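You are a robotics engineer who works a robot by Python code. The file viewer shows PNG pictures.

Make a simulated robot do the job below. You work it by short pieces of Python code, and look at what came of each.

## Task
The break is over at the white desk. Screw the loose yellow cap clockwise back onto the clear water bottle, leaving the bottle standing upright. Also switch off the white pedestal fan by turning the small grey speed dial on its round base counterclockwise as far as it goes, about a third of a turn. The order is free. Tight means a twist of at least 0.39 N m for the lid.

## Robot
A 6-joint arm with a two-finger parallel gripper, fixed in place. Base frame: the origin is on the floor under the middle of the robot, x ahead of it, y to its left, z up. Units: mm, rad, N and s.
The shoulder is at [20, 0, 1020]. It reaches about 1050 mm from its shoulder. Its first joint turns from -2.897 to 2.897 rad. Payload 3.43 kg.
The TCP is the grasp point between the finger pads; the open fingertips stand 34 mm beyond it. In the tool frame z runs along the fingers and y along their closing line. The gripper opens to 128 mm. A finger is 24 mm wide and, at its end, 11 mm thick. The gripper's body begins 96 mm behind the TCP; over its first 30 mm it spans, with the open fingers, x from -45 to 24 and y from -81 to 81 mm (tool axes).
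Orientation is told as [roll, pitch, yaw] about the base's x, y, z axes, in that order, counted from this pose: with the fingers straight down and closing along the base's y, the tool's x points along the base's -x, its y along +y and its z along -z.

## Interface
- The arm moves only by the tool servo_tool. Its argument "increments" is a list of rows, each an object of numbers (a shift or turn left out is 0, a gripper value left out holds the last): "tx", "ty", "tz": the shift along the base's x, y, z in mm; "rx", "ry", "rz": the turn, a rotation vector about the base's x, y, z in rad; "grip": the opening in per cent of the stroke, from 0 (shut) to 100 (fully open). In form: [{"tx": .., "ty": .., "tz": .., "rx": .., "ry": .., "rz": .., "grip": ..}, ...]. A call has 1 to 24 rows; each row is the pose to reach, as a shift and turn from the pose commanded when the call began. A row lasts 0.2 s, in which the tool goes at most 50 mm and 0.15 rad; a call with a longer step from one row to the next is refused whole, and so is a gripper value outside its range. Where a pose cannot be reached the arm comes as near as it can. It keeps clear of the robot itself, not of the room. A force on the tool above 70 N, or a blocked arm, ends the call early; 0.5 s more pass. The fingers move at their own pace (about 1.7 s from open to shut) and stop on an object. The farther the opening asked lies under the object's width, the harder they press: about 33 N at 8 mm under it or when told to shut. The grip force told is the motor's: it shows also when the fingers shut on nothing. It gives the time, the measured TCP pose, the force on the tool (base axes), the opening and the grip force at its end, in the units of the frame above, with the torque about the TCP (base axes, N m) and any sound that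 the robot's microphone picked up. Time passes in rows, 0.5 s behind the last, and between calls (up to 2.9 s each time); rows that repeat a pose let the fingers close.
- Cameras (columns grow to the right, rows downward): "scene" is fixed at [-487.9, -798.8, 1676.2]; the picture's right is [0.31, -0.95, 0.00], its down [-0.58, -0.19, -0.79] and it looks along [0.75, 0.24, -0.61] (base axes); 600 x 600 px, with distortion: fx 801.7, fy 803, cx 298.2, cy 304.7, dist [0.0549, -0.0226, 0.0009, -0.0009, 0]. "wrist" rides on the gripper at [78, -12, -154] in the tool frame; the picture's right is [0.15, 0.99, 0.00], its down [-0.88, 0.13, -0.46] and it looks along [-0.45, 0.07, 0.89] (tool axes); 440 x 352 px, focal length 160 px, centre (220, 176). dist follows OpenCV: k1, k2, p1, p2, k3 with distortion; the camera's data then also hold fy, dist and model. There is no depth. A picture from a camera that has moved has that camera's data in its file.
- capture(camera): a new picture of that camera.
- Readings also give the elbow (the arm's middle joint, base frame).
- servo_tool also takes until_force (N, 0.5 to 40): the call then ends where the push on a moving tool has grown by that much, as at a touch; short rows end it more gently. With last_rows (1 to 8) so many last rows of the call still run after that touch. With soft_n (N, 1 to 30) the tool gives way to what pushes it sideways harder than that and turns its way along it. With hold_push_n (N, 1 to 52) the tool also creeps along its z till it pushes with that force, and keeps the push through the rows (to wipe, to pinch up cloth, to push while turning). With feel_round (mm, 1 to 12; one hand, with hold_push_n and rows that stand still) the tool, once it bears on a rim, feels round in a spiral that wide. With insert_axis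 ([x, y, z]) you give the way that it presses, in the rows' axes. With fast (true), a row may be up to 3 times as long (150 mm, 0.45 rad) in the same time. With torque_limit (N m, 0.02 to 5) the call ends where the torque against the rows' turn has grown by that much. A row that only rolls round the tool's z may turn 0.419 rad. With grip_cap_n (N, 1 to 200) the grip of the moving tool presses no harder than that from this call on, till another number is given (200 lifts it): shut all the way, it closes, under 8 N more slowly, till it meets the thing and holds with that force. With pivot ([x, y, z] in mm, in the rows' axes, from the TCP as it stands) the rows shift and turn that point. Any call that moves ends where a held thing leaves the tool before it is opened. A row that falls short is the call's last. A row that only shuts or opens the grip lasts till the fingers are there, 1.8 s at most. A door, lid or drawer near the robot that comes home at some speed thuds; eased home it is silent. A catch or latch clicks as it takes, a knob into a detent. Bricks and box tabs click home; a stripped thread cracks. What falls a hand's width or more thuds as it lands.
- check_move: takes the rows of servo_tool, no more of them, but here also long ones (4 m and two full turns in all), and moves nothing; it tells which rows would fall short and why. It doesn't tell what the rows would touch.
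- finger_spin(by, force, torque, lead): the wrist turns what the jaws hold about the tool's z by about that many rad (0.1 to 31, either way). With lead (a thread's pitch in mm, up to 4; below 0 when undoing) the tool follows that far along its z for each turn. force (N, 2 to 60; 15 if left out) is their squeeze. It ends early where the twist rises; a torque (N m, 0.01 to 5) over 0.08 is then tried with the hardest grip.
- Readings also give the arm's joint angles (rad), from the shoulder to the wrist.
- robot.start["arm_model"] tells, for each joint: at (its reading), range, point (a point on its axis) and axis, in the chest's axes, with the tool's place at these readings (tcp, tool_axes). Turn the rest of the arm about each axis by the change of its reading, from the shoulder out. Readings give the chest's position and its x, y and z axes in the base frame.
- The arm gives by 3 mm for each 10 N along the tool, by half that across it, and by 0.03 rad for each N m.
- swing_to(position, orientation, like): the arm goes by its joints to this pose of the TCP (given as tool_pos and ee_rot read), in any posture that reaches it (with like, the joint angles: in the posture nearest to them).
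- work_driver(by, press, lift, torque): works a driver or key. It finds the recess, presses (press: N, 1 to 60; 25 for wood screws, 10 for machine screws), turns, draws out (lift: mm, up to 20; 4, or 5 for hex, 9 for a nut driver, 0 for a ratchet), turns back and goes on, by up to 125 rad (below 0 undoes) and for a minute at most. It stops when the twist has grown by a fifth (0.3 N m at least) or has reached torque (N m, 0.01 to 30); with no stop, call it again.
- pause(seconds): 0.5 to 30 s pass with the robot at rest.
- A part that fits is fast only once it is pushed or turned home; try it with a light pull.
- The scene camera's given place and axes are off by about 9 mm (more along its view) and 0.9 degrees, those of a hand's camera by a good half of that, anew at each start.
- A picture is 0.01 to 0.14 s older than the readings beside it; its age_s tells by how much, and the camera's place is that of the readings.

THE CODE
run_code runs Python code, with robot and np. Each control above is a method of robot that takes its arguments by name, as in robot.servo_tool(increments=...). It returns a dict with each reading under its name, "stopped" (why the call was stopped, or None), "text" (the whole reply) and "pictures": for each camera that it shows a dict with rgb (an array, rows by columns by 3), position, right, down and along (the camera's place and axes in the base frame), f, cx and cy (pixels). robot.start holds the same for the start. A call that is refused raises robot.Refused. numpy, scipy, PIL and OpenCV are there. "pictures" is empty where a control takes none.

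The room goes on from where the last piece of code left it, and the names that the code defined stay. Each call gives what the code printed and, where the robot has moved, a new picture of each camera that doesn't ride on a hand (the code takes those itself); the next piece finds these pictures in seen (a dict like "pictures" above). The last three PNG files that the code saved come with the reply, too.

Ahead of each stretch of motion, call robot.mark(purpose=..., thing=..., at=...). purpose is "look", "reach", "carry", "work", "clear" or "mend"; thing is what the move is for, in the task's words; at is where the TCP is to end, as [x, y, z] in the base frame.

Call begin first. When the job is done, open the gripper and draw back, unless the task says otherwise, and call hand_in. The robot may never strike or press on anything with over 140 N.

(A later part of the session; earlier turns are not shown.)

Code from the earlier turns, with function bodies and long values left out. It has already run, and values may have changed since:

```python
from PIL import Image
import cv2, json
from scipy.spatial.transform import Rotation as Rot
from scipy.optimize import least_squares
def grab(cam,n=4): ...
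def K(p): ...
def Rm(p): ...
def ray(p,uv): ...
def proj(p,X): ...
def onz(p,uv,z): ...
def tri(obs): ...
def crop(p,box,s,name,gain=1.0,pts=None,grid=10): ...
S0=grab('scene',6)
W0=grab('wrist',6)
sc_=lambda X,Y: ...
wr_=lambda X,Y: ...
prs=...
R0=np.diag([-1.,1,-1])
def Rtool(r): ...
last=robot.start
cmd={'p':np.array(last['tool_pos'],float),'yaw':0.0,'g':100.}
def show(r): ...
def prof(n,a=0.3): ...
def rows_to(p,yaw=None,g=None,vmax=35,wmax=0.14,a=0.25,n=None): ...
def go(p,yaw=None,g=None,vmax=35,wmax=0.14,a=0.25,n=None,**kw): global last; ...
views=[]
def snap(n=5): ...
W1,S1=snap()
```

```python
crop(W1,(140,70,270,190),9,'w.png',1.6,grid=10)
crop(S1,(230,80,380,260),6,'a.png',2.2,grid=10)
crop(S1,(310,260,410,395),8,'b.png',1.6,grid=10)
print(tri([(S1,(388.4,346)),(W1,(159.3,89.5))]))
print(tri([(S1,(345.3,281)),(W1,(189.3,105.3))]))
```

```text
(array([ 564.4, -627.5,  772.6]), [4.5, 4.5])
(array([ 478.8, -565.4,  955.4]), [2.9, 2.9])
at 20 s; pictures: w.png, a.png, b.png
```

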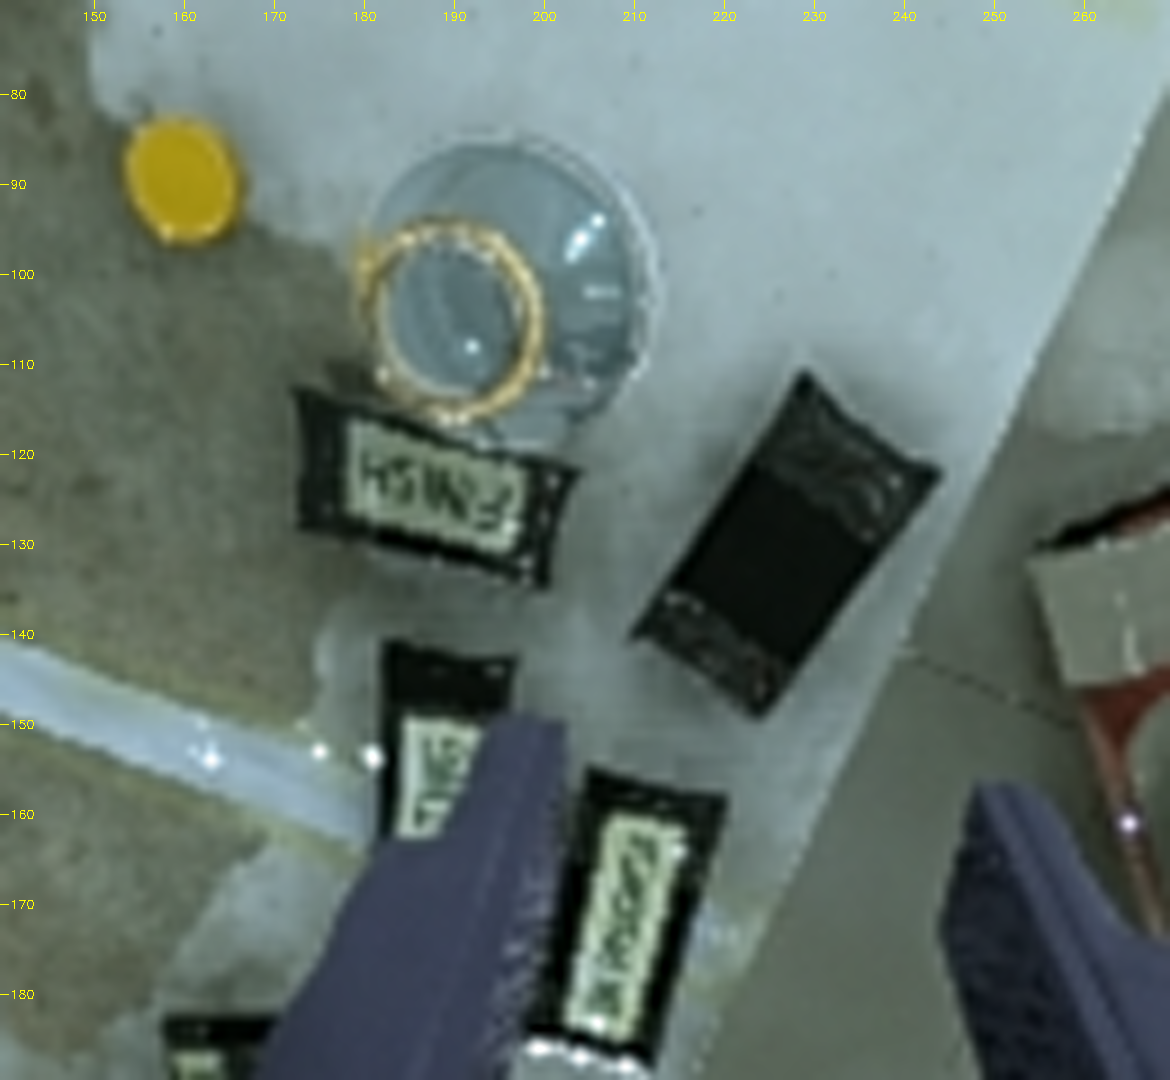

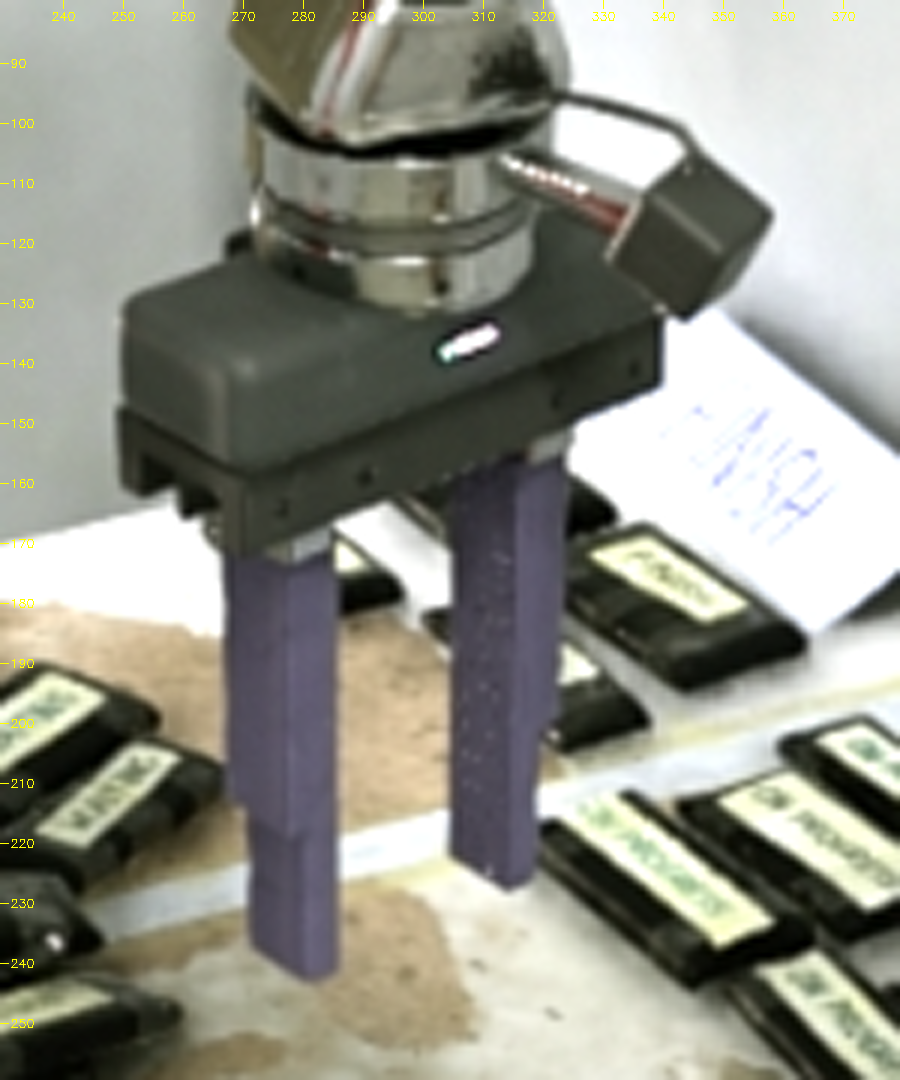

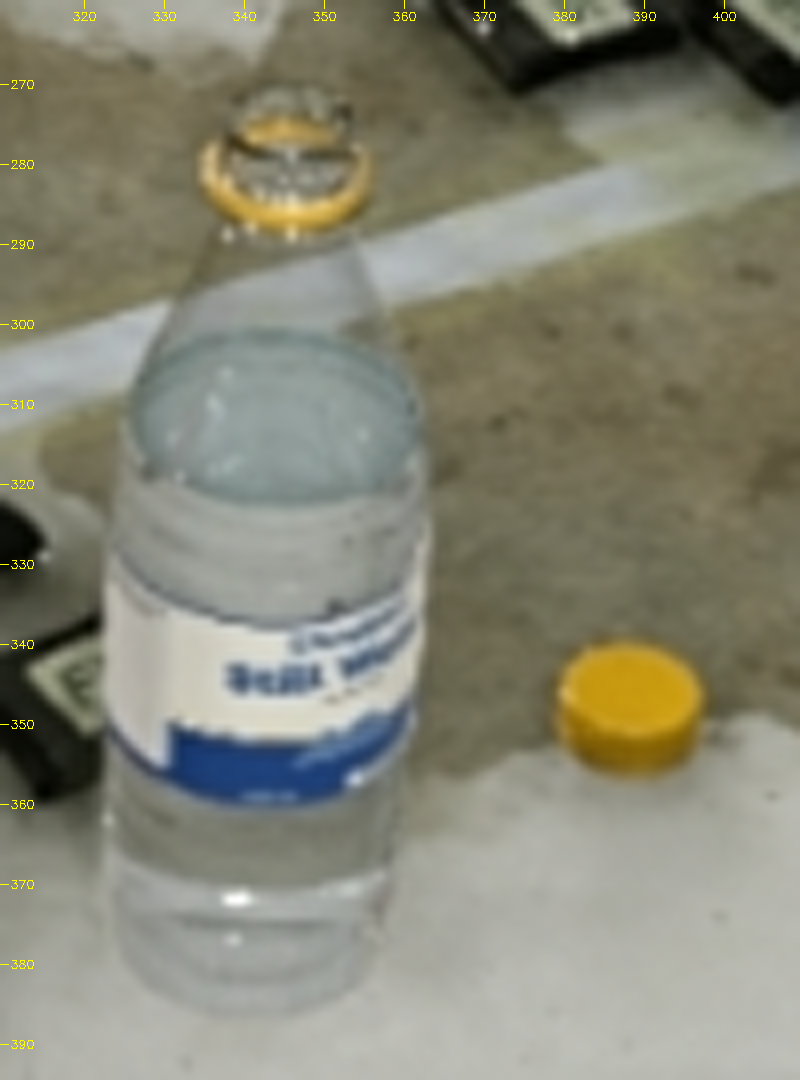

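```python
from scipy.sparse import lil_matrix
# nominal hand-eye
hp=np.mean([w['tR'].T@(w['position']-w['tp']) for w,s in views],0); hR=Rm(W0)@W0['tR']
print([ (w['tR'].T@(w['position']-w['tp'])).round(2) for w,s in views],[Rot.from_matrix(Rm(w)@w['tR']@hR.T).as_rotvec() for w,s in views])
cal=np.zeros(12)
def adj(p,c=None):
    c=cal if c is None else c
    q=dict(p)
    if 'dist' in p: dp=c[0:3]; R=Rot.from_rotvec(c[3:6]).as_matrix()@Rm(p)
    else: dp=p['tR']@c[6:9]; R=Rot.from_rotvec(c[9:12]).as_matrix()@Rm(p)
    q['position']=p['position']+dp; q['right'],q['down'],q['along']=R
    return q
X0,X1,Y0,Y1=100,950,-1000,-150
def ortho(p,z):
    xs,ys=np.meshgrid(np.arange(X0,X1),np.arange(Y0,Y1))
    P=np.stack([xs.ravel(),ys.ravel(),np.full(xs.size,z)],1).astype(float)
    c=(P-p['position'])@Rm(p).T
    n=c[:,:2]/np.maximum(c[:,2:],1e-3)
    if 'dist' in p:
        k1,k2,p1,p2,_=p['dist']; x,y=n.T; r2=x*x+y*y; f=1+k1*r2+k2*r2*r2
        n=np.stack([x*f+2*p1*x*y+p2*(r2+2*x*x),y*f+p1*(r2+2*y*y)+2*p2*x*y],1)
    uv=(n*[p['f'],p.get('fy',p['f'])]+[p['cx'],p['cy']]).reshape(xs.shape+(2,)).astype(np.float32)
    return cv2.remap(p['rgb'].astype(np.float32),uv[...,0],uv[...,1],cv2.INTER_CUBIC)
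def gray(o,s=2.0): return cv2.GaussianBlur(o.mean(2),(0,0),s)
def match(ga,gb,x,y,h=20,sr=22):
    if min(x,y)<h+sr or x>=ga.shape[1]-h-sr-1 or y>=ga.shape[0]-h-sr-1: return None
    m=cv2.matchTemplate(gb[y-h-sr:y+h+sr+1,x-h-sr:x+h+sr+1],ga[y-h:y+h+1,x-h:x+h+1],cv2.TM_CCOEFF_NORMED)
    j,i=np.unravel_index(m.argmax(),m.shape)
    if m[j,i]<0.9 or i in(0,2*sr) or j in(0,2*sr): return None
    g=np.array([m[j,i+1]-m[j,i-1],m[j+1,i]-m[j-1,i]])/2
    hxy=(m[j+1,i+1]+m[j-1,i-1]-m[j+1,i-1]-m[j-1,i+1])/4
    H=np.array([[m[j,i+1]+m[j,i-1]-2*m[j,i],hxy],[hxy,m[j+1,i]+m[j-1,i]-2*m[j,i]]])
    e=np.linalg.eigvalsh(-H)
    if e[0]<0.15*e[1]: return None
    d=-np.linalg.solve(H,g)
    return x+i-sr+d[0],y+j-sr+d[1]
def tracks_auto(z,sr=22):
    cams=[S0]+[w for w,s in views]; A=[adj(p) for p in cams]; O=[ortho(p,z) for p in A]; G=[gray(o) for o in O]
    ref=2
    f=cv2.goodFeaturesToTrack(np.clip(G[ref],60,255),500,0.003,14,blockSize=11)[:,0].astype(int)
    T=[]
    for x,y in f:
        t=[(cams[ref],proj(A[ref],[x+X0,y+Y0,z])[0])]
        flat=G[ref][max(0,y-22):y+23,max(0,x-22):x+23].min()>42
        for k in range(len(cams)):
            if k==ref or (k==0 and not flat): continue
            m=match(G[ref],G[k],x,y,sr=sr)
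            if m: t.append((cams[k],proj(A[k],[m[0]+X0,m[1]+Y0,z])[0]))
        if len(t)>1: T.append((t,flat))
    return T,O
T,O=tracks_auto(762)
print(len(T),sum(f for t,f in T))
cs=lambda o,s:(lambda X,Y:(o[0]+X/s-.5,o[1]+Y/s-.5))
w3=cs((0,0),3); s0=cs((90,100),6); s1=cs((230,80),6); w9=cs((140,70),9)
toolT=[[(W0,w3(*a)),(S0,s0(*b)),(S1,s1(*c))] for a,b,c in[((1094,764),(247,307),(283,508)),((933,746),(349,321),(367,476)),((508,703),(599,366),(558,400)),((318,683),(701,382),(636,370))]]
def fc(p,sx,sy,outer): return np.array([12*sx,sy*(p['gap']/2+11*outer),34])
known=[(W1,w9(566,718),1,-1,0),(W1,w9(485,710),1,-1,1),(W1,w9(975,781),1,1,0),(W1,w9(938,915),-1,1,0),
(S1,s1(312,984),1,1,1),(S1,s1(337,975),1,1,0),(S1,s1(249,945),-1,1,1),(S1,s1(512,892),1,-1,0),(S1,s1(535,882),1,-1,1),(S1,s1(450,855),-1,-1,0),
(S0,s0(265,803),1,1,1),(S0,s0(302,808),1,1,0),(S0,s0(342,765),-1,1,0),(S0,s0(805,905),1,-1,0),(S0,s0(848,912),1,-1,1),(S0,s0(880,865),-1,-1,1),
(W0,wr_(1030,273),1,-1,0),(W0,w3(834,483),1,1,0),(W0,w3(818,528),-1,1,0)]
man=[[(S0,sc_(*a)),(W0,wr_(*b))] for a,b in prs]
for i,uv in{2:(805,368),3:(943,470),0:(762,720),1:(630,636),17:(548,590),10:(383,640),11:(519,656),6:(588,766),7:(727,794)}.items(): man[i].append((W1,w9(*uv)))
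def fproj(p,X):
    c=p['_R']@(X-p['position']); x,y=c[0]/c[2],c[1]/c[2]
    if 'dist' in p:
        k1,k2,p1,p2,_=p['dist']; r2=x*x+y*y; f=1+k1*r2+k2*r2*r2
        x,y=x*f+2*p1*x*y+p2*(r2+2*x*x),y*f+p1*(r2+2*y*y)+2*p2*x*y
    return np.array([x*p['f']+p['cx'],y*p.get('fy',p['f'])+p['cy']])
def BA(T,man):
    global cal,zd
    items=[(t,f,0.3) for t,f in T]+[(t,False,0.8) for t in man]
    x0=[cal,[762.]]+[tri([(adj(p),uv) for p,uv in t])[0] for t,f,s in items]+[[24,y,-105] for y in(55,30,-30,-55)]
    x0=np.concatenate(x0); n=len(items)
    def res(x,sp=None):
        cache={}
        def A(p):
            if id(p) not in cache:
                q=adj(p,x[:12]); q['_R']=np.array([q['right'],q['down'],q['along']]); cache[id(p)]=q
            return cache[id(p)]
        r=list(x[:12]/np.array([7]*3+[.012]*3+[4]*3+[.008]*3))
        for i,(t,f,s) in enumerate(items):
            a=len(r); X=x[13+3*i:16+3*i]
            for p,uv in t: r+=list((fproj(A(p),X)-uv)/s)
            r.append((X[2]-x[12])/0.5 if f else (X[2]-x[12]-8)/15)
            if sp is not None: sp.append((a,len(r),13+3*i))
        for i,t in enumerate(toolT):
            a=len(r); X=x[13+3*(n+i):16+3*(n+i)]
            for p,uv in t: r+=list((fproj(A(p),p['tp']+p['tR']@X)-uv)/(0.4 if 'dist' in p else 1.0))
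            if sp is not None: sp.append((a,len(r),13+3*(n+i)))
        for p,uv,sx,sy,o in known: r+=list((fproj(A(p),p['tp']+p['tR']@fc(p,sx,sy,o))-uv)/0.6)
        return np.array(r)
    sp=[]; r=res(x0,sp); M=lil_matrix((len(r),len(x0)),dtype=int); M[:,:13]=1
    for a,b,j in sp: M[a:b,j:j+3]=1
    from scipy.optimize._numdiff import approx_derivative,group_columns
    grp=group_columns(M.tocsr())
    x=x0.copy()
    for it in range(25):
        r=res(x); J=approx_derivative(res,x,method='2-point',abs_step=1e-6,sparsity=(M.tocsr(),grp)).toarray()
        c=max(1.5,20*0.6**it); w=1/np.sqrt(1+(r/c)**2); w[:12]=1
        Jw=J*w[:,None]; H=Jw.T@Jw+1e-6*np.eye(len(x)); x-=np.linalg.solve(H,Jw.T@(r*w))
    r=res(x); cal=x[:12].copy(); zd=x[12]
    np.set_printoptions(suppress=True,precision=4,linewidth=150)
    print('cal',cal,'zd',zd,'med',np.median(abs(r))); print('sd',np.sqrt(np.diag(np.linalg.inv(H)))[:13])
    print('tool',x[-12:].reshape(4,3).round(1)); print('known',(r[-2*len(known):]*.6).round(1))
    return x
x=BA(T,man)
print(tri([(adj(S1),(388.3,345.8)),(adj(W1),(159.3,89.3))]))
print(tri([(adj(S1),(345.3,281)),(adj(W1),(189.3,105.0))]))
Image.fromarray(np.clip(np.hstack([O[0],O[2]])*1.6,0,255).astype(np.uint8)).save('a.png')
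```

```text
[array([  76.96,  -11.07, -152.39]), array([  76.57,  -12.23, -153.18])] [array([0., 0., 0.]), array([ 0.00237619, -0.00247047,  0.00103297])]
87 63
cal [-11.5676  -4.3467   9.5998   0.0028  -0.0018   0.0047  -3.2488  -5.6463   3.2003   0.0074  -0.0081  -0.0028] zd 747.895825653773 med 0.15555993952966674
sd [1.9894 2.1086 1.8556 0.001  0.0015 0.0015 0.5016 0.4138 0.6292 0.001  0.001  0.0021 0.8661]
tool [[  22.2   53.5 -104.2]
 [  22.3   29.2 -104.1]
 [  21.6  -29.2 -103.2]
 [  22.3  -53.  -103.6]]
known [ 1.4 -0.7  1.1 -1.1 -0.3 -1.5 -0.4  1.2  0.4  0.5  2.  -0.7  0.4  0.1  0.   0.2  1.6 -0.7 -0.3 -0.1 -1.2 -0.3 -0.3  0.2  0.6 -1.2 -0.6  0.  -0.4
  0.3  0.6 -1.   0.2  0.  -0.9 -0.8 -1.2  1.3]
(array([ 572.4, -627.9,  760.2]), [0.7, 0.7])
(array([ 485.2, -565.2,  947.6]), [0.6, 0.6])
at 20 s; pictures: a.png
```

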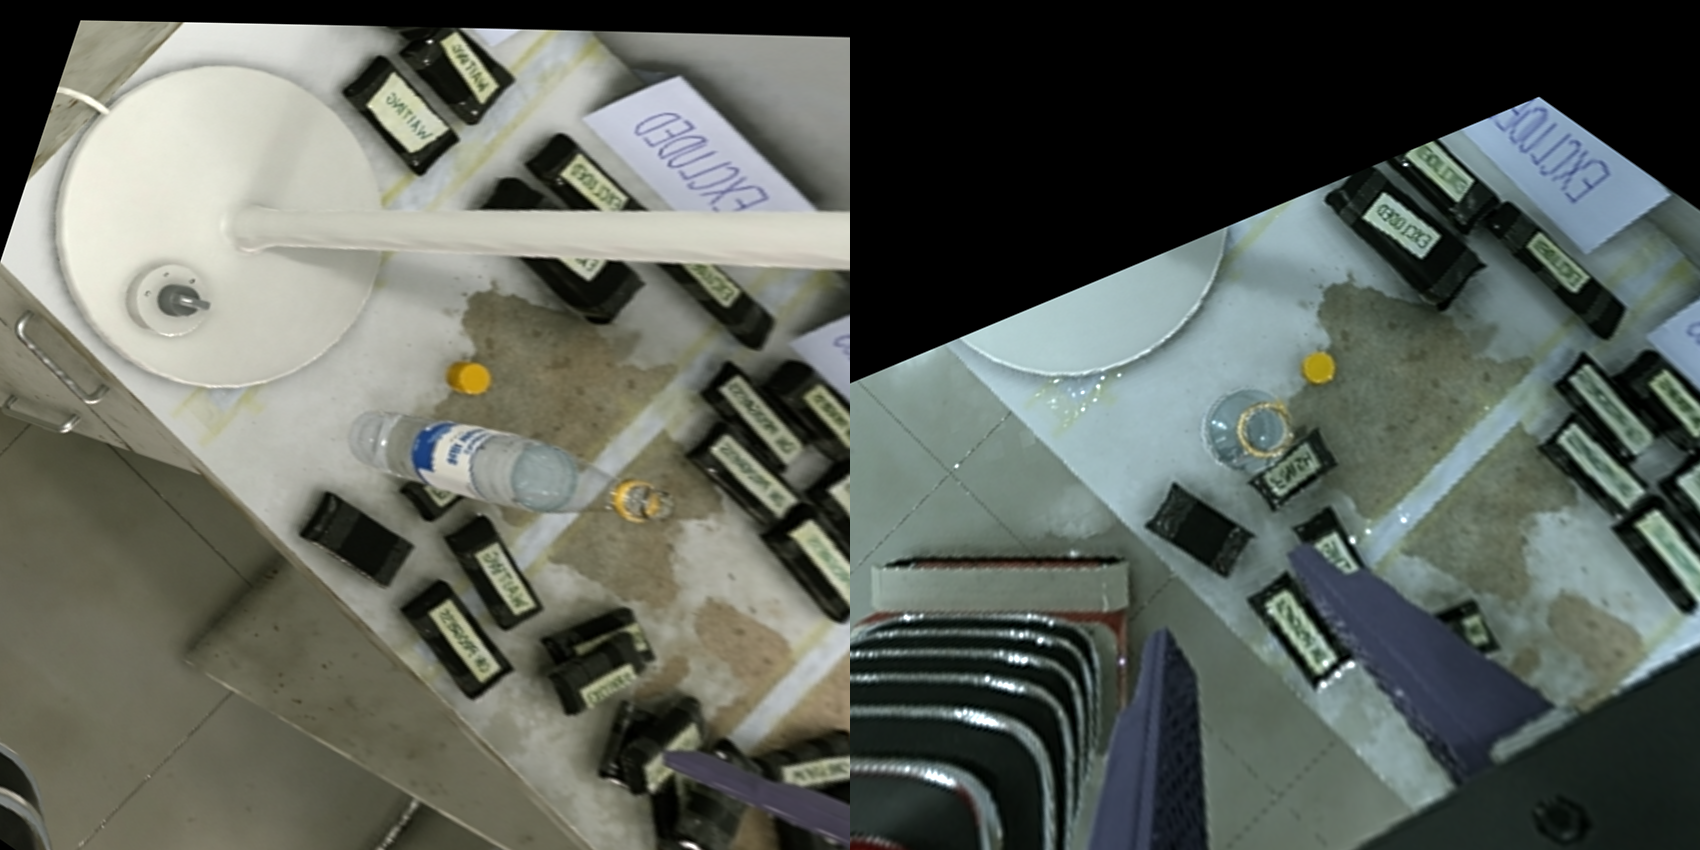

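```python
from scipy.interpolate import CubicSpline, PchipInterpolator
from scipy.spatial.transform import Slerp
def Rz(a): return Rot.from_rotvec([0,0,a]).as_matrix()
def Ry(a): return Rot.from_rotvec([0,a,0]).as_matrix()
def RT(yaw,tilt=0): return Rz(yaw)@Ry(tilt)@R0   # tilt>0: wrist leans toward direction 'yaw'
cmd['R']=RT(1.03)
am=robot.start['arm_model']
def fk(q):
    Tm=np.eye(4)
    for i in range(7):
        ax=np.array(am['axis'][i],float)
        if not ax.any(): continue
        R=Rot.from_rotvec(ax/np.linalg.norm(ax)*(q[i]-am['at'][i])).as_matrix(); p=np.array(am['point'][i])
        M=np.eye(4);M[:3,:3]=R;M[:3,3]=p-R@p; Tm=Tm@M
    C=np.array(robot.start['chest axes']).T
    return C@(Tm[:3,:3]@am['tcp']+Tm[:3,3])+[0.2,0,1018.5],C@Tm[:3,:3]@np.array(am['tool_axes']).T
print(fk(last['joint angles'])[0],fk(robot.start['joint angles'])[0])
def path_poses(wps,n,a=0.25,tip=34):
    # wps: list of (fingertip centre, R); smooth curve from the commanded pose
    P=[cmd['p']+cmd['R'][:,2]*tip]+[np.array(p,float) for p,R in wps]; Rs=Rot.from_matrix([cmd['R']]+[R for p,R in wps])
    d=[0]+[max(np.linalg.norm(P[i+1]-P[i]),(Rs[i+1]*Rs[i].inv()).magnitude()*230,1e-3) for i in range(len(P)-1)]
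    u=np.cumsum(d)/sum(d); s=np.clip(prof(n,a),0,u[-1]); c=PchipInterpolator(u,np.array(P))(s); R=Slerp(u,Rs)(s).as_matrix()
    return [(c[i]-R[i][:,2]*tip,R[i]) for i in range(n)]
def to_rows(poses,g=None):
    rows=[]
    for i,(p,R) in enumerate(poses):
        d=p-cmd['p']; w=Rot.from_matrix(R@cmd['R'].T).as_rotvec()
        r=dict(zip(('tx','ty','tz','rx','ry','rz'),map(float,[*d,*w])))
        if g is not None: r['grip']=float(g[i] if hasattr(g,'__len__') else g)
        rows.append(r)
    return rows
def run(poses,g=None,**kw):
    global last
    last=robot.servo_tool(increments=to_rows(poses,g),**kw)
    if last['stopped'] or 'hold_push_n' in kw or 'soft_n' in kw:
        print(last['text']); cmd['p']=np.array(last['tool_pos'],float); cmd['R']=Rtool(last)
    else:
        cmd['p'],cmd['R']=poses[-1][0].copy(),poses[-1][1].copy(); show(last)
    return last
B=np.array([485.2,-565.2])
def brad(z): return np.interp(z,[748,885,900,920,940,950,951,966],[32,32,29.5,23,17,17,14,14])
def box(x,y,z,st=4):
    return np.array(np.meshgrid(*[np.linspace(a,b,int(abs(b-a)/st)+2) for a,b in(x,y,z)])).reshape(3,-1).T
parts={'body':box((-24,24),(-68,68),(-142,-96)),'bump':box((-45,-24),(-20,20),(-145,-115)),'cam':box((30,100),(-28,5),(-185,-145)),'cyl':box((-33,33),(-33,33),(-220,-142)),
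'f':np.vstack([box((-12,12),(26,45),(-96,34)),box((-12,12),(-45,-26),(-96,34))])}
def clear(p,R):
    o={}
    for k,v in parts.items():
        X=p+v@R.T; dr=np.linalg.norm(X[:,:2]-B,axis=1)-brad(X[:,2]); dz=X[:,2]-966
        o[k]=round(float(np.where(dz>0,np.hypot(np.maximum(dr,0),dz),dr).min()))
    o['reach']=round(float(np.linalg.norm(p-R[:,2]*251-[20,0,1020])))
    return o
for td in(7,8,9,10):
    Rg=RT(np.radians(119),np.radians(td))
    ps=path_poses([([528,-597,995],Rg),([558,-618,905],Rg),([570,-626.5,820],Rg),([572.4,-628,752],Rg)],24)
    print(td,clear(*ps[-1]),max(clear(*q)['reach'] for q in ps),robot.check_move(increments=to_rows(ps))['text'])
for q in ps: print(q[0].round(),clear(*q))
for y in(-10,0,10,20): print(y,proj(adj(S1),S1['tp']+S1['tR']@[-45,y,-126]),proj(adj(S1),S1['tp']+S1['tR']@[-45,y,-140]))
```

```text
[ 457.1716 -492.0482 1078.0295] [ 361.2768 -357.14   1096.0643]
7 {'body': 25, 'bump': 13, 'cam': 94, 'cyl': 23, 'f': 37, 'reach': 803} 804 every row is in reach
8 {'body': 22, 'bump': 10, 'cam': 91, 'cyl': 20, 'f': 35, 'reach': 798} 800 every row is in reach
9 {'body': 20, 'bump': 8, 'cam': 87, 'cyl': 16, 'f': 33, 'reach': 793} 795 every row is in reach
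10 {'body': 17, 'bump': 6, 'cam': 84, 'cyl': 13, 'f': 31, 'reach': 788} 790 every row is in reach
[ 458. -493. 1075.] {'body': 205, 'bump': 234, 'cam': 255, 'cyl': 252, 'f': 79, 'reach': 727}
[ 460. -497. 1075.] {'body': 205, 'bump': 233, 'cam': 255, 'cyl': 252, 'f': 78, 'reach': 730}
[ 463. -503. 1075.] {'body': 205, 'bump': 232, 'cam': 254, 'cyl': 251, 'f': 78, 'reach': 734}
[ 467. -512. 1074.] {'body': 205, 'bump': 230, 'cam': 254, 'cyl': 251, 'f': 76, 'reach': 740}
[ 473. -522. 1072.] {'body': 203, 'bump': 227, 'cam': 252, 'cyl': 249, 'f': 74, 'reach': 747}
[ 480. -534. 1069.] {'body': 200, 'bump': 222, 'cam': 250, 'cyl': 246, 'f': 71, 'reach': 754}
[ 488. -546. 1065.] {'body': 195, 'bump': 215, 'cam': 245, 'cyl': 241, 'f': 66, 'reach': 760}
[ 496. -557. 1059.] {'body': 188, 'bump': 207, 'cam': 240, 'cyl': 234, 'f': 58, 'reach': 766}
[ 503. -568. 1052.] {'body': 179, 'bump': 198, 'cam': 234, 'cyl': 225, 'f': 51, 'reach': 770}
[ 511. -577. 1045.] {'body': 170, 'bump': 188, 'cam': 227, 'cyl': 216, 'f': 43, 'reach': 774}
[ 519. -585. 1036.] {'body': 161, 'bump': 178, 'cam': 220, 'cyl': 205, 'f': 37, 'reach': 777}
[ 526. -593. 1027.] {'body': 151, 'bump': 166, 'cam': 212, 'cyl': 195, 'f': 35, 'reach': 780}
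[ 536. -600. 1008.] {'body': 132, 'bump': 147, 'cam': 196, 'cyl': 176, 'f': 36, 'reach': 785}
[ 545. -606.  979.] {'body': 104, 'bump': 119, 'cam': 172, 'cyl': 148, 'f': 41, 'reach': 787}
[ 553. -611.  949.] {'body': 76, 'bump': 89, 'cam': 149, 'cyl': 117, 'f': 42, 'reach': 788}
[ 558. -615.  922.] {'body': 53, 'bump': 63, 'cam': 129, 'cyl': 91, 'f': 41, 'reach': 789}
[ 563. -618.  895.] {'body': 36, 'bump': 38, 'cam': 112, 'cyl': 65, 'f': 42, 'reach': 790}
[ 566. -621.  868.] {'body': 32, 'bump': 21, 'cam': 99, 'cyl': 40, 'f': 40, 'reach': 790}
[ 568. -622.  843.] {'body': 29, 'bump': 18, 'cam': 91, 'cyl': 23, 'f': 38, 'reach': 789}
[ 569. -622.  822.] {'body': 25, 'bump': 16, 'cam': 89, 'cyl': 20, 'f': 35, 'reach': 789}
[ 569. -623.  806.] {'body': 21, 'bump': 11, 'cam': 87, 'cyl': 18, 'f': 33, 'reach': 788}
[ 569. -623.  795.] {'body': 19, 'bump': 8, 'cam': 85, 'cyl': 16, 'f': 31, 'reach': 788}
[ 570. -623.  788.] {'body': 18, 'bump': 7, 'cam': 84, 'cyl': 14, 'f': 31, 'reach': 788}
[ 570. -623.  785.] {'body': 17, 'bump': 6, 'cam': 84, 'cyl': 13, 'f': 31, 'reach': 788}
-10 [[280.5921 118.6965]] [[280.4807 109.2454]]
0 [[275.0942 120.7274]] [[274.9384 111.2492]]
10 [[269.5452 122.7762]] [[269.344  113.2706]]
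20 [[263.9441 124.8432]] [[263.6967 115.3101]]
at 23 s; pictures: scene
```

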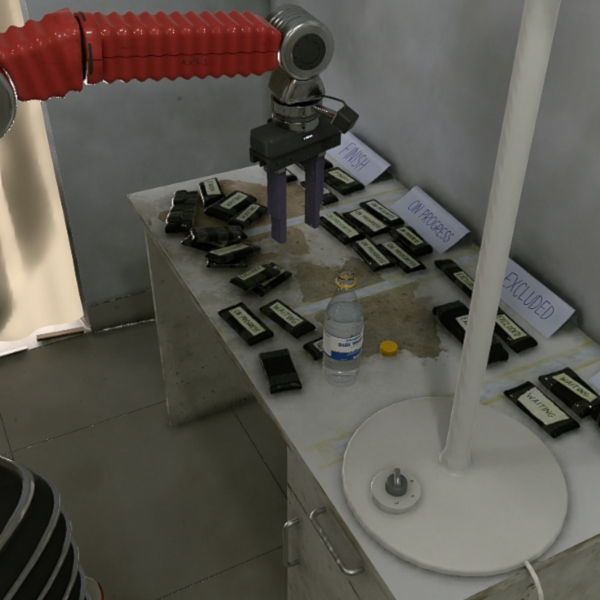

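```python
Rg=RT(np.radians(119),np.radians(8))
ps=path_poses([([528,-597,997],Rg),([558,-618,915],Rg),([567,-624,850],Rg)],17)
for q in ps: print(q[0].round(),clear(*q))
run(ps,42)
W2,S2=snap()
crop(W2,(0,0,440,260),3,'w.png',1.5,grid=20)
crop(S2,(290,140,470,400),4,'a.png',2.0,grid=20)
print(fk(last['joint angles'])[0],cmd['p'])
```

```text
[ 458. -494. 1075.] {'body': 205, 'bump': 234, 'cam': 255, 'cyl': 252, 'f': 79, 'reach': 727}
[ 461. -500. 1075.] {'body': 205, 'bump': 233, 'cam': 254, 'cyl': 251, 'f': 78, 'reach': 732}
[ 466. -510. 1074.] {'body': 205, 'bump': 230, 'cam': 254, 'cyl': 251, 'f': 77, 'reach': 739}
[ 473. -523. 1072.] {'body': 203, 'bump': 226, 'cam': 252, 'cyl': 249, 'f': 74, 'reach': 748}
[ 481. -537. 1068.] {'body': 199, 'bump': 220, 'cam': 249, 'cyl': 245, 'f': 70, 'reach': 758}
[ 490. -551. 1063.] {'body': 193, 'bump': 213, 'cam': 244, 'cyl': 239, 'f': 64, 'reach': 766}
[ 499. -563. 1057.] {'body': 185, 'bump': 204, 'cam': 238, 'cyl': 231, 'f': 55, 'reach': 774}
[ 508. -574. 1049.] {'body': 175, 'bump': 194, 'cam': 231, 'cyl': 221, 'f': 47, 'reach': 780}
[ 517. -585. 1040.] {'body': 166, 'bump': 183, 'cam': 223, 'cyl': 210, 'f': 39, 'reach': 785}
[ 527. -594. 1029.] {'body': 155, 'bump': 171, 'cam': 216, 'cyl': 199, 'f': 37, 'reach': 790}
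[ 538. -603. 1007.] {'body': 133, 'bump': 148, 'cam': 197, 'cyl': 177, 'f': 38, 'reach': 796}
[ 550. -610.  974.] {'body': 101, 'bump': 115, 'cam': 171, 'cyl': 144, 'f': 45, 'reach': 800}
[ 557. -615.  942.] {'body': 73, 'bump': 84, 'cam': 147, 'cyl': 113, 'f': 44, 'reach': 801}
[ 561. -618.  917.] {'body': 53, 'bump': 61, 'cam': 130, 'cyl': 89, 'f': 43, 'reach': 801}
[ 564. -619.  898.] {'body': 42, 'bump': 44, 'cam': 119, 'cyl': 71, 'f': 43, 'reach': 800}
[ 564. -620.  887.] {'body': 37, 'bump': 35, 'cam': 113, 'cyl': 61, 'f': 42, 'reach': 799}
[ 565. -620.  884.] {'body': 36, 'bump': 33, 'cam': 111, 'cyl': 58, 'f': 42, 'reach': 799}
{'time': 29.2, 'tool_pos': [563.0, -619.1, 883.2], 'ee_rot': [0.001, 0.138, 2.078], 'contact_force': [-0.4, -0.8, -0.3], 'ft_torque': [-0.01, 0.02, 0.01], 'finger_gap': 53.3, 'finger_force': 0.1, 'joint angles': [0.841, 1.215, 0.0, 0.426, -0.03, 1.368, -2.915], 'stopped': None}
[ 563.8255 -619.1454  884.3344] [ 564.7059 -619.8614  883.6691]
at 34 s; pictures: scene, w.png, a.png
```

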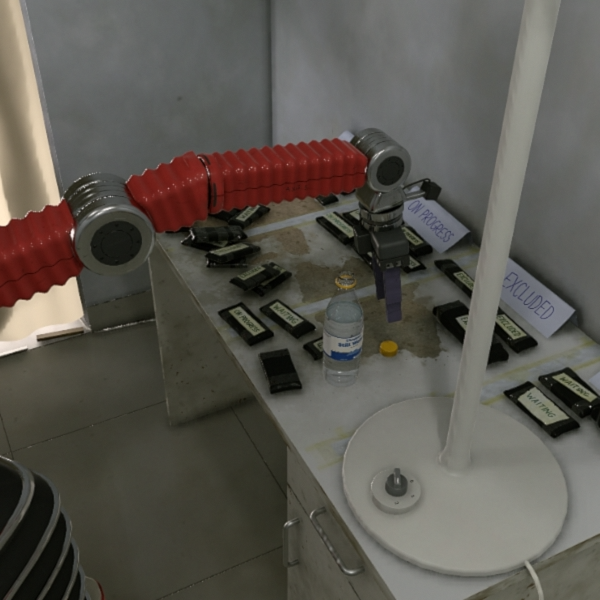

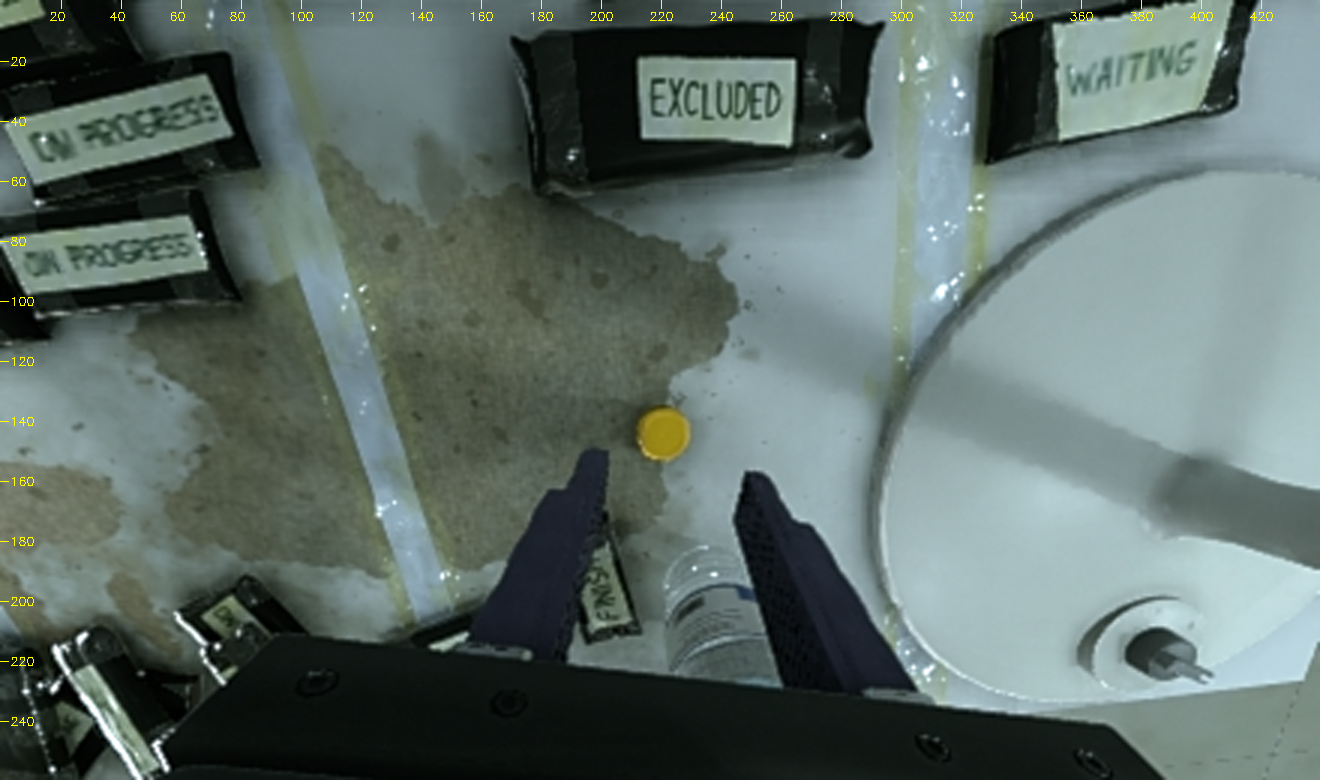

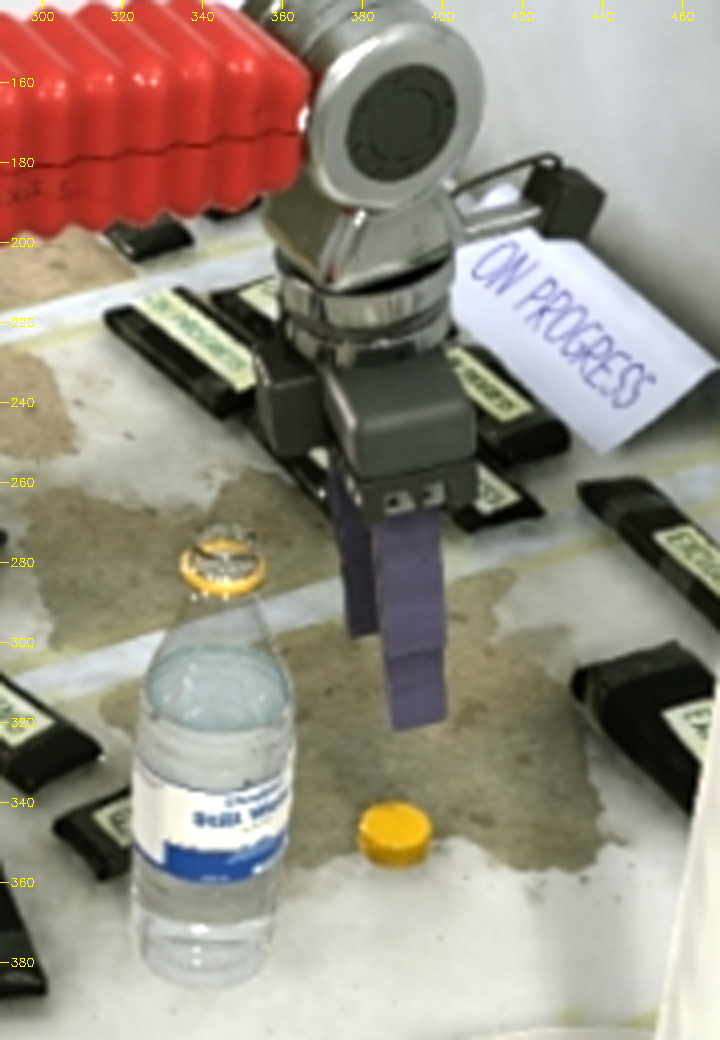

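```python
s2=cs((290,140),4)
known+=[(S2,s2(390,731),-1,1,1),(S2,s2(447,721),1,1,1),(S2,s2(349,639),-1,-1,0)]
T,O=tracks_auto(749,sr=12); print(len(T))
x=BA(T,man)
from scipy.spatial import ConvexHull
from scipy.ndimage import map_coordinates
def yel(p):
    a=p['rgb']; return (a[...,0]+a[...,1])/2-a[...,2]
def yedge(p,c,rmax=16,n=48):
    Y=yel(p); out=[]
    for a in np.linspace(0,2*np.pi,n,endpoint=False):
        r=np.arange(0,rmax,0.1); v=map_coordinates(Y,[c[1]+r*np.sin(a),c[0]+r*np.cos(a)],order=3)
        lo=np.median(v[-20:]); i=np.where(v>lo+25)[0].max(); hi=v[max(0,i-18)]
        j=np.where(v>(lo+hi)/2)[0].max(); out.append([c[0]+(r[j]+.05)*np.cos(a),c[1]+(r[j]+.05)*np.sin(a)])
    return np.array(out)
th=np.linspace(0,2*np.pi,90,endpoint=False)
def circ(c,r,z): return np.stack([c[0]+r*np.cos(th),c[1]+r*np.sin(th),np.full(len(th),z)],1)
def hull_d(uv,E):
    h=ConvexHull(uv); return (E@h.equations[:,:2].T+h.equations[:,2]).max(1)
obs=[(S2,yedge(S2,(388.3,348))),(W1,yedge(W1,(159.3,89.5),12)),(W2,yedge(W2,(220.7,144)))]
def rs(v): return np.concatenate([hull_d(proj(adj(p),np.vstack([circ(v,v[2],v[3]),circ(v,v[2],v[4])])),E) for p,E in obs])
f=least_squares(rs,[572,-628,15,749,762],loss='soft_l1',f_scale=.3); print('cap',f.x,np.std(f.fun))
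capfit=f.x
print(tri([(adj(S1),(345.3,281)),(adj(W1),(189.3,105.0))]))
fp=lambda p:np.array([p['tp']+p['tR']@fc(p,a,b,c) for a in(-1,1) for b in(-1,1) for c in(0,1)])
crop(W2,(180,125,270,200),12,'w.png',2.0,pts=proj(adj(W2),np.vstack([fp(W2),circ(f.x,f.x[2],f.x[4])])))
crop(S2,(360,280,420,365),12,'a.png',2.0,pts=proj(adj(S2),np.vstack([fp(S2),circ(f.x,f.x[2],f.x[4]),circ(f.x,f.x[2],f.x[3])])))
```

```text
116
cal [-14.386   -3.8823   8.5138   0.0008  -0.0032   0.005   -2.883   -5.6385   3.015    0.0076  -0.0061  -0.0033] zd 748.9460857997475 med 0.22514864107135918
sd [1.3018 1.5534 0.9555 0.0008 0.001  0.0009 0.3998 0.3837 0.4401 0.0007 0.0009 0.0011 0.5034]
tool [[  22.4   53.4 -104.2]
 [  22.5   29.1 -104.2]
 [  22.   -29.4 -103.4]
 [  22.7  -53.2 -103.8]]
known [ 1.7 -0.4  1.4 -0.8 -0.1 -1.3 -0.2  1.3  0.2  0.5  1.8 -0.7  0.2  0.2 -0.3  0.3  1.3 -0.6 -0.6 -0.  -1.2 -0.3 -0.4  0.2  0.5 -1.2 -0.8 -0.  -0.5
  0.2  0.4 -1.   0.5  0.3 -0.7 -0.7 -1.   1.4  0.8  1.   0.5  0.3  0.5  0.8]
cap [ 572.2451 -628.5419   15.183   749.3336  761.1608] 0.21541829706499765
(array([ 485.5, -565.7,  947.8]), [0.6, 0.6])
at 34 s; pictures: w.png, a.png
```

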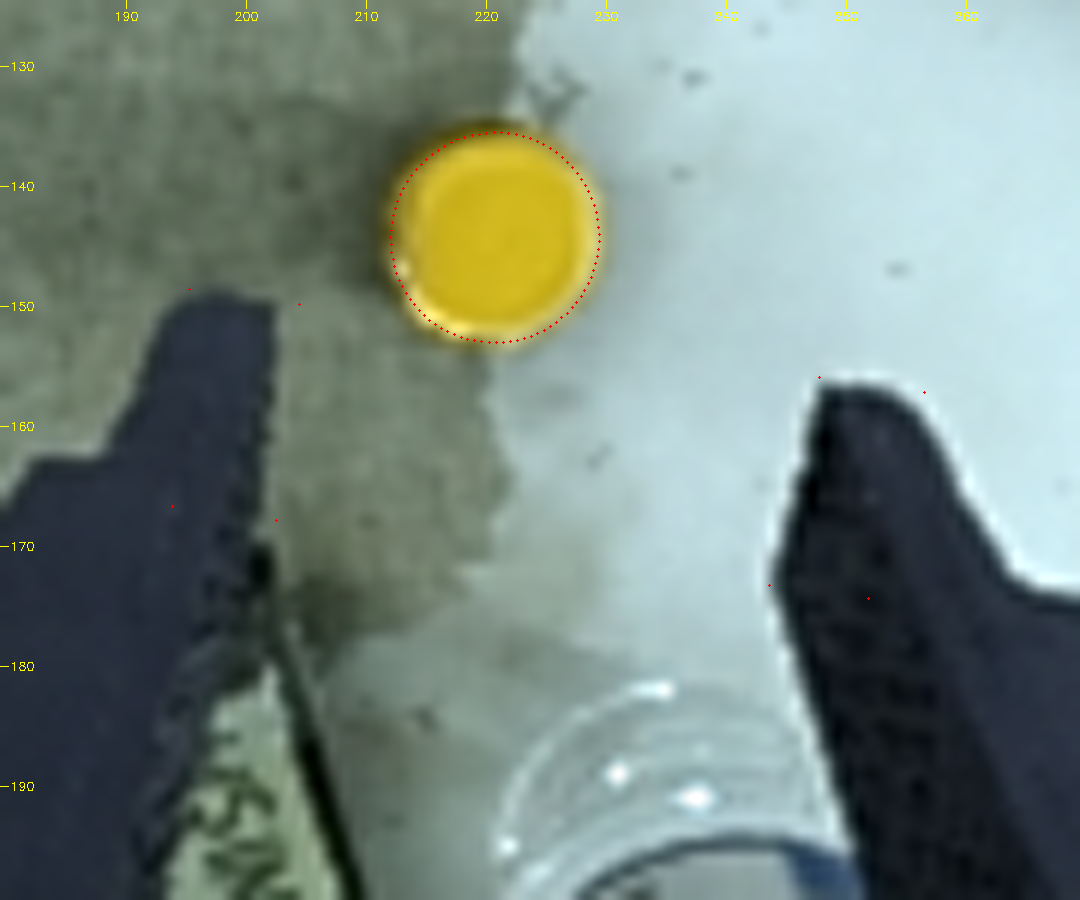

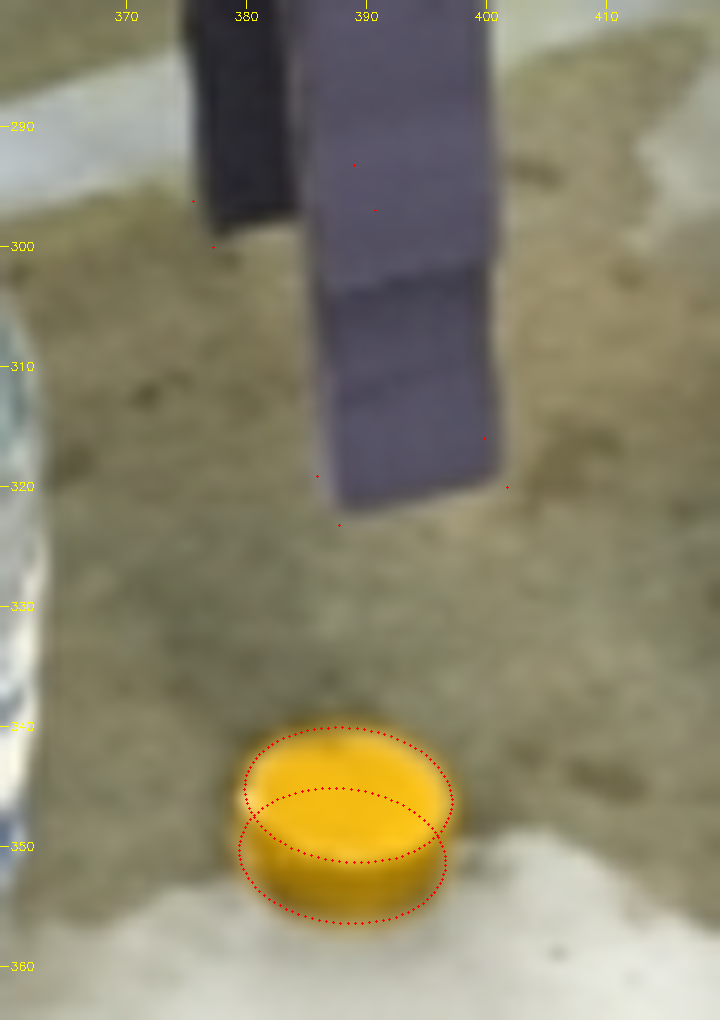

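```python
robot.mark(purpose='reach',thing='yellow cap',at=[570,-625,786])
ps=path_poses([([573.3,-629.4,768],Rg)],7,a=.35)
run(ps,42)
W3,S3=snap()
print(fk(last['joint angles'])[0],cmd['p'],clear(*ps[-1]))
obs=[(S2,yedge(S2,(388.3,348))),(W1,yedge(W1,(159.3,89.5),12)),(W2,yedge(W2,(220.7,144)))]
c3=proj(adj(W3),[*capfit[:2],757])[0]; E3=yedge(W3,c3,18)
f3=least_squares(lambda v:hull_d(proj(adj(W3),np.vstack([circ(v,v[2],749.3),circ(v,v[2],761.2)])),E3),[572,-628,15]); print(f3.x,'tip',W3['tp']+W3['tR'][:,2]*34)
crop(W3,(180,125,270,200),12,'w.png',2.0,pts=proj(adj(W3),np.vstack([fp(W3),circ(capfit,15.1,761.2)])))
crop(S3,(300,240,440,400),6,'a.png',2.0,pts=proj(adj(S3),fp(S3)))
```

```text
{'time': 36.5, 'tool_pos': [571.1, -624.4, 801.0], 'ee_rot': [0.001, 0.138, 2.078], 'contact_force': [-0.3, 0.3, -0.5], 'ft_torque': [0.01, 0.01, 0.0], 'finger_gap': 53.3, 'finger_force': 0.1, 'joint angles': [0.84, 1.323, 0.0, 0.417, -0.031, 1.267, -2.909], 'stopped': None}
[ 569.9805 -624.8559  802.1344] [ 571.0059 -625.2614  801.6691] {'body': 26, 'bump': 16, 'cam': 94, 'cyl': 25, 'f': 38, 'reach': 800}
[ 572.705  -628.2123   14.7665] tip [ 573.3421 -628.5048  767.3233]
at 42 s; pictures: scene, w.png, a.png
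```

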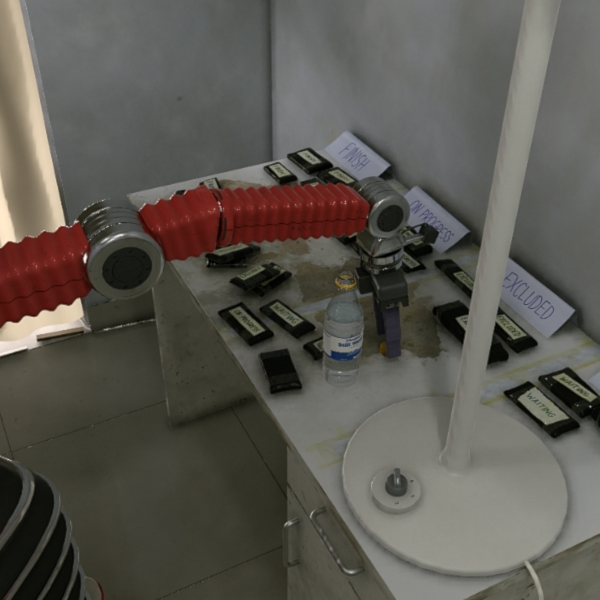

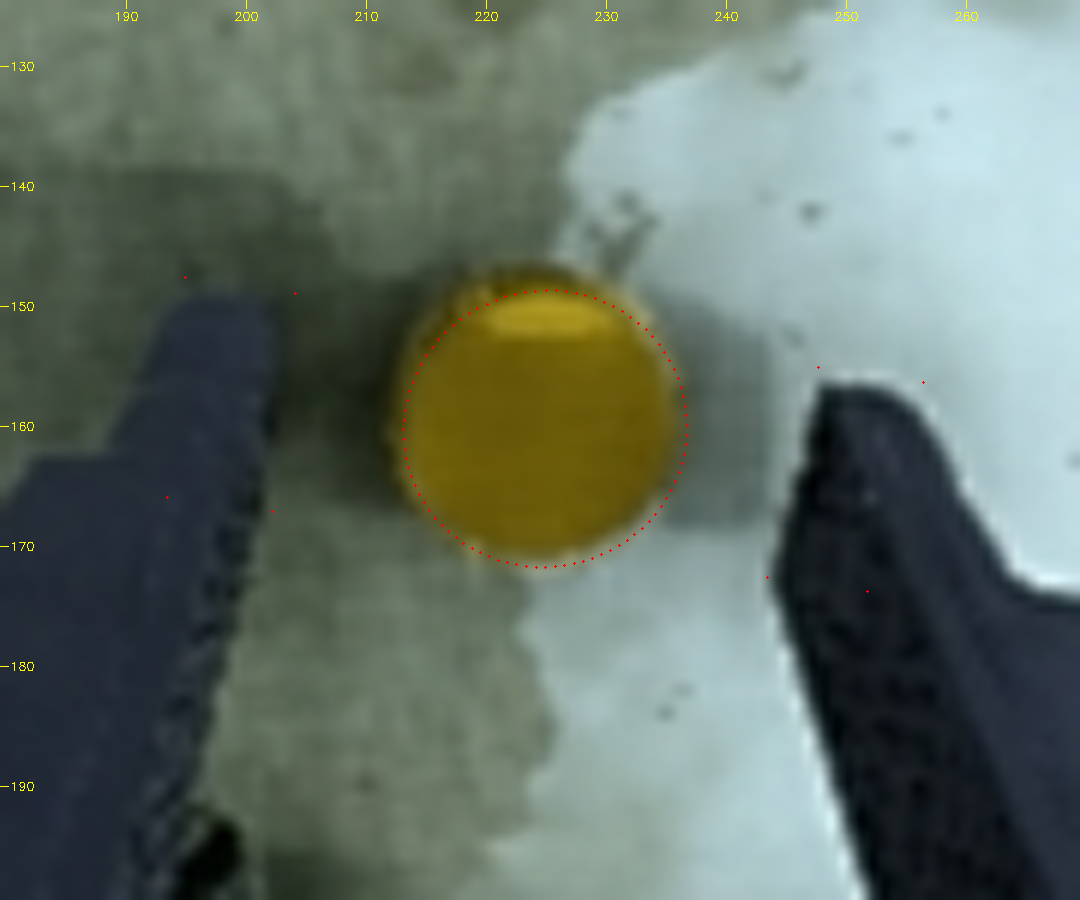

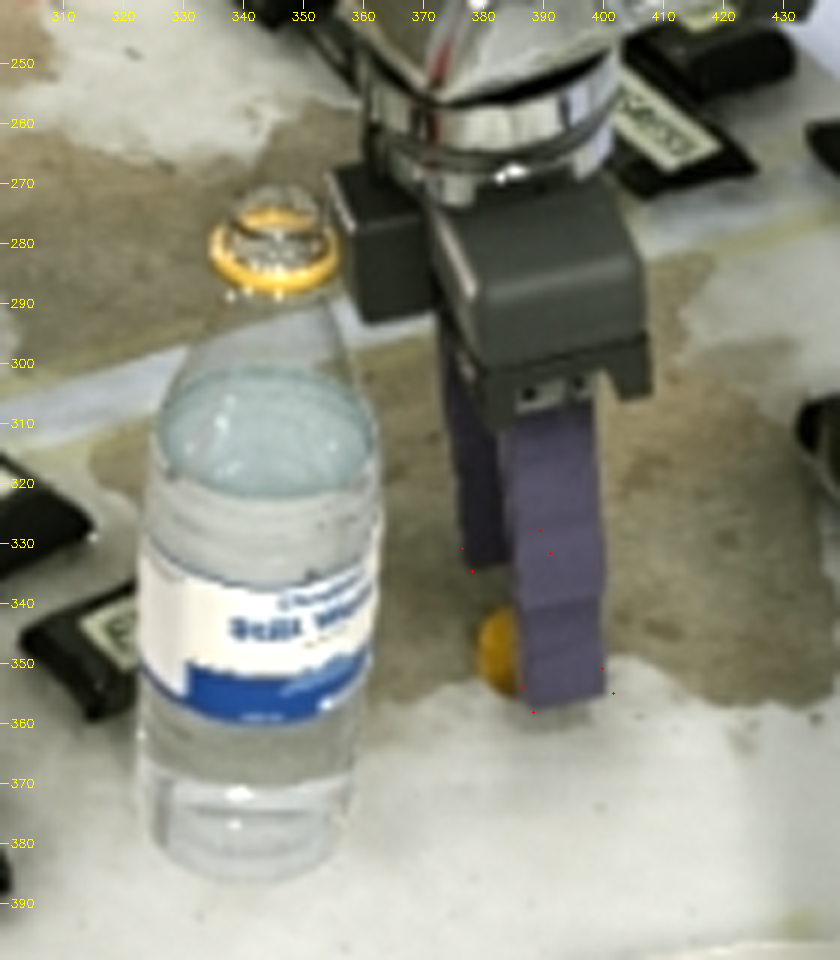

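```python
ps=path_poses([([573.3,-629.4,752.5],Rg)],4,a=.3)
run(ps,32,until_force=4)
if not last['stopped']:
    run([(cmd['p'],cmd['R'])],0)
W4,S4=snap()
crop(W4,(180,125,270,200),12,'w.png',2.5,pts=proj(adj(W4),np.vstack([fp(W4),circ(capfit,15.1,761.2)])))
crop(S4,(300,240,440,400),6,'a.png',2.0,pts=proj(adj(S4),fp(S4)))
```

```text
{'time': 44.9, 'tool_pos': [571.4, -625.3, 786.6], 'ee_rot': [0.001, 0.138, 2.078], 'contact_force': [0.4, 0.0, 0.1], 'ft_torque': [0.0, -0.02, 0.0], 'finger_gap': 40.5, 'finger_force': 0.0, 'joint angles': [0.84, 1.344, 0.0, 0.414, -0.031, 1.251, -2.909], 'stopped': None}
{'time': 45.9, 'tool_pos': [571.8, -625.3, 786.4], 'ee_rot': [0.001, 0.138, 2.078], 'contact_force': [-0.5, 0.9, 1.0], 'ft_torque': [0.02, -0.01, -0.01], 'finger_gap': 30.4, 'finger_force': 33.1, 'joint angles': [0.84, 1.346, 0.0, 0.407, -0.031, 1.253, -2.909], 'stopped': None}
at 51 s; pictures: scene, w.png, a.png
```

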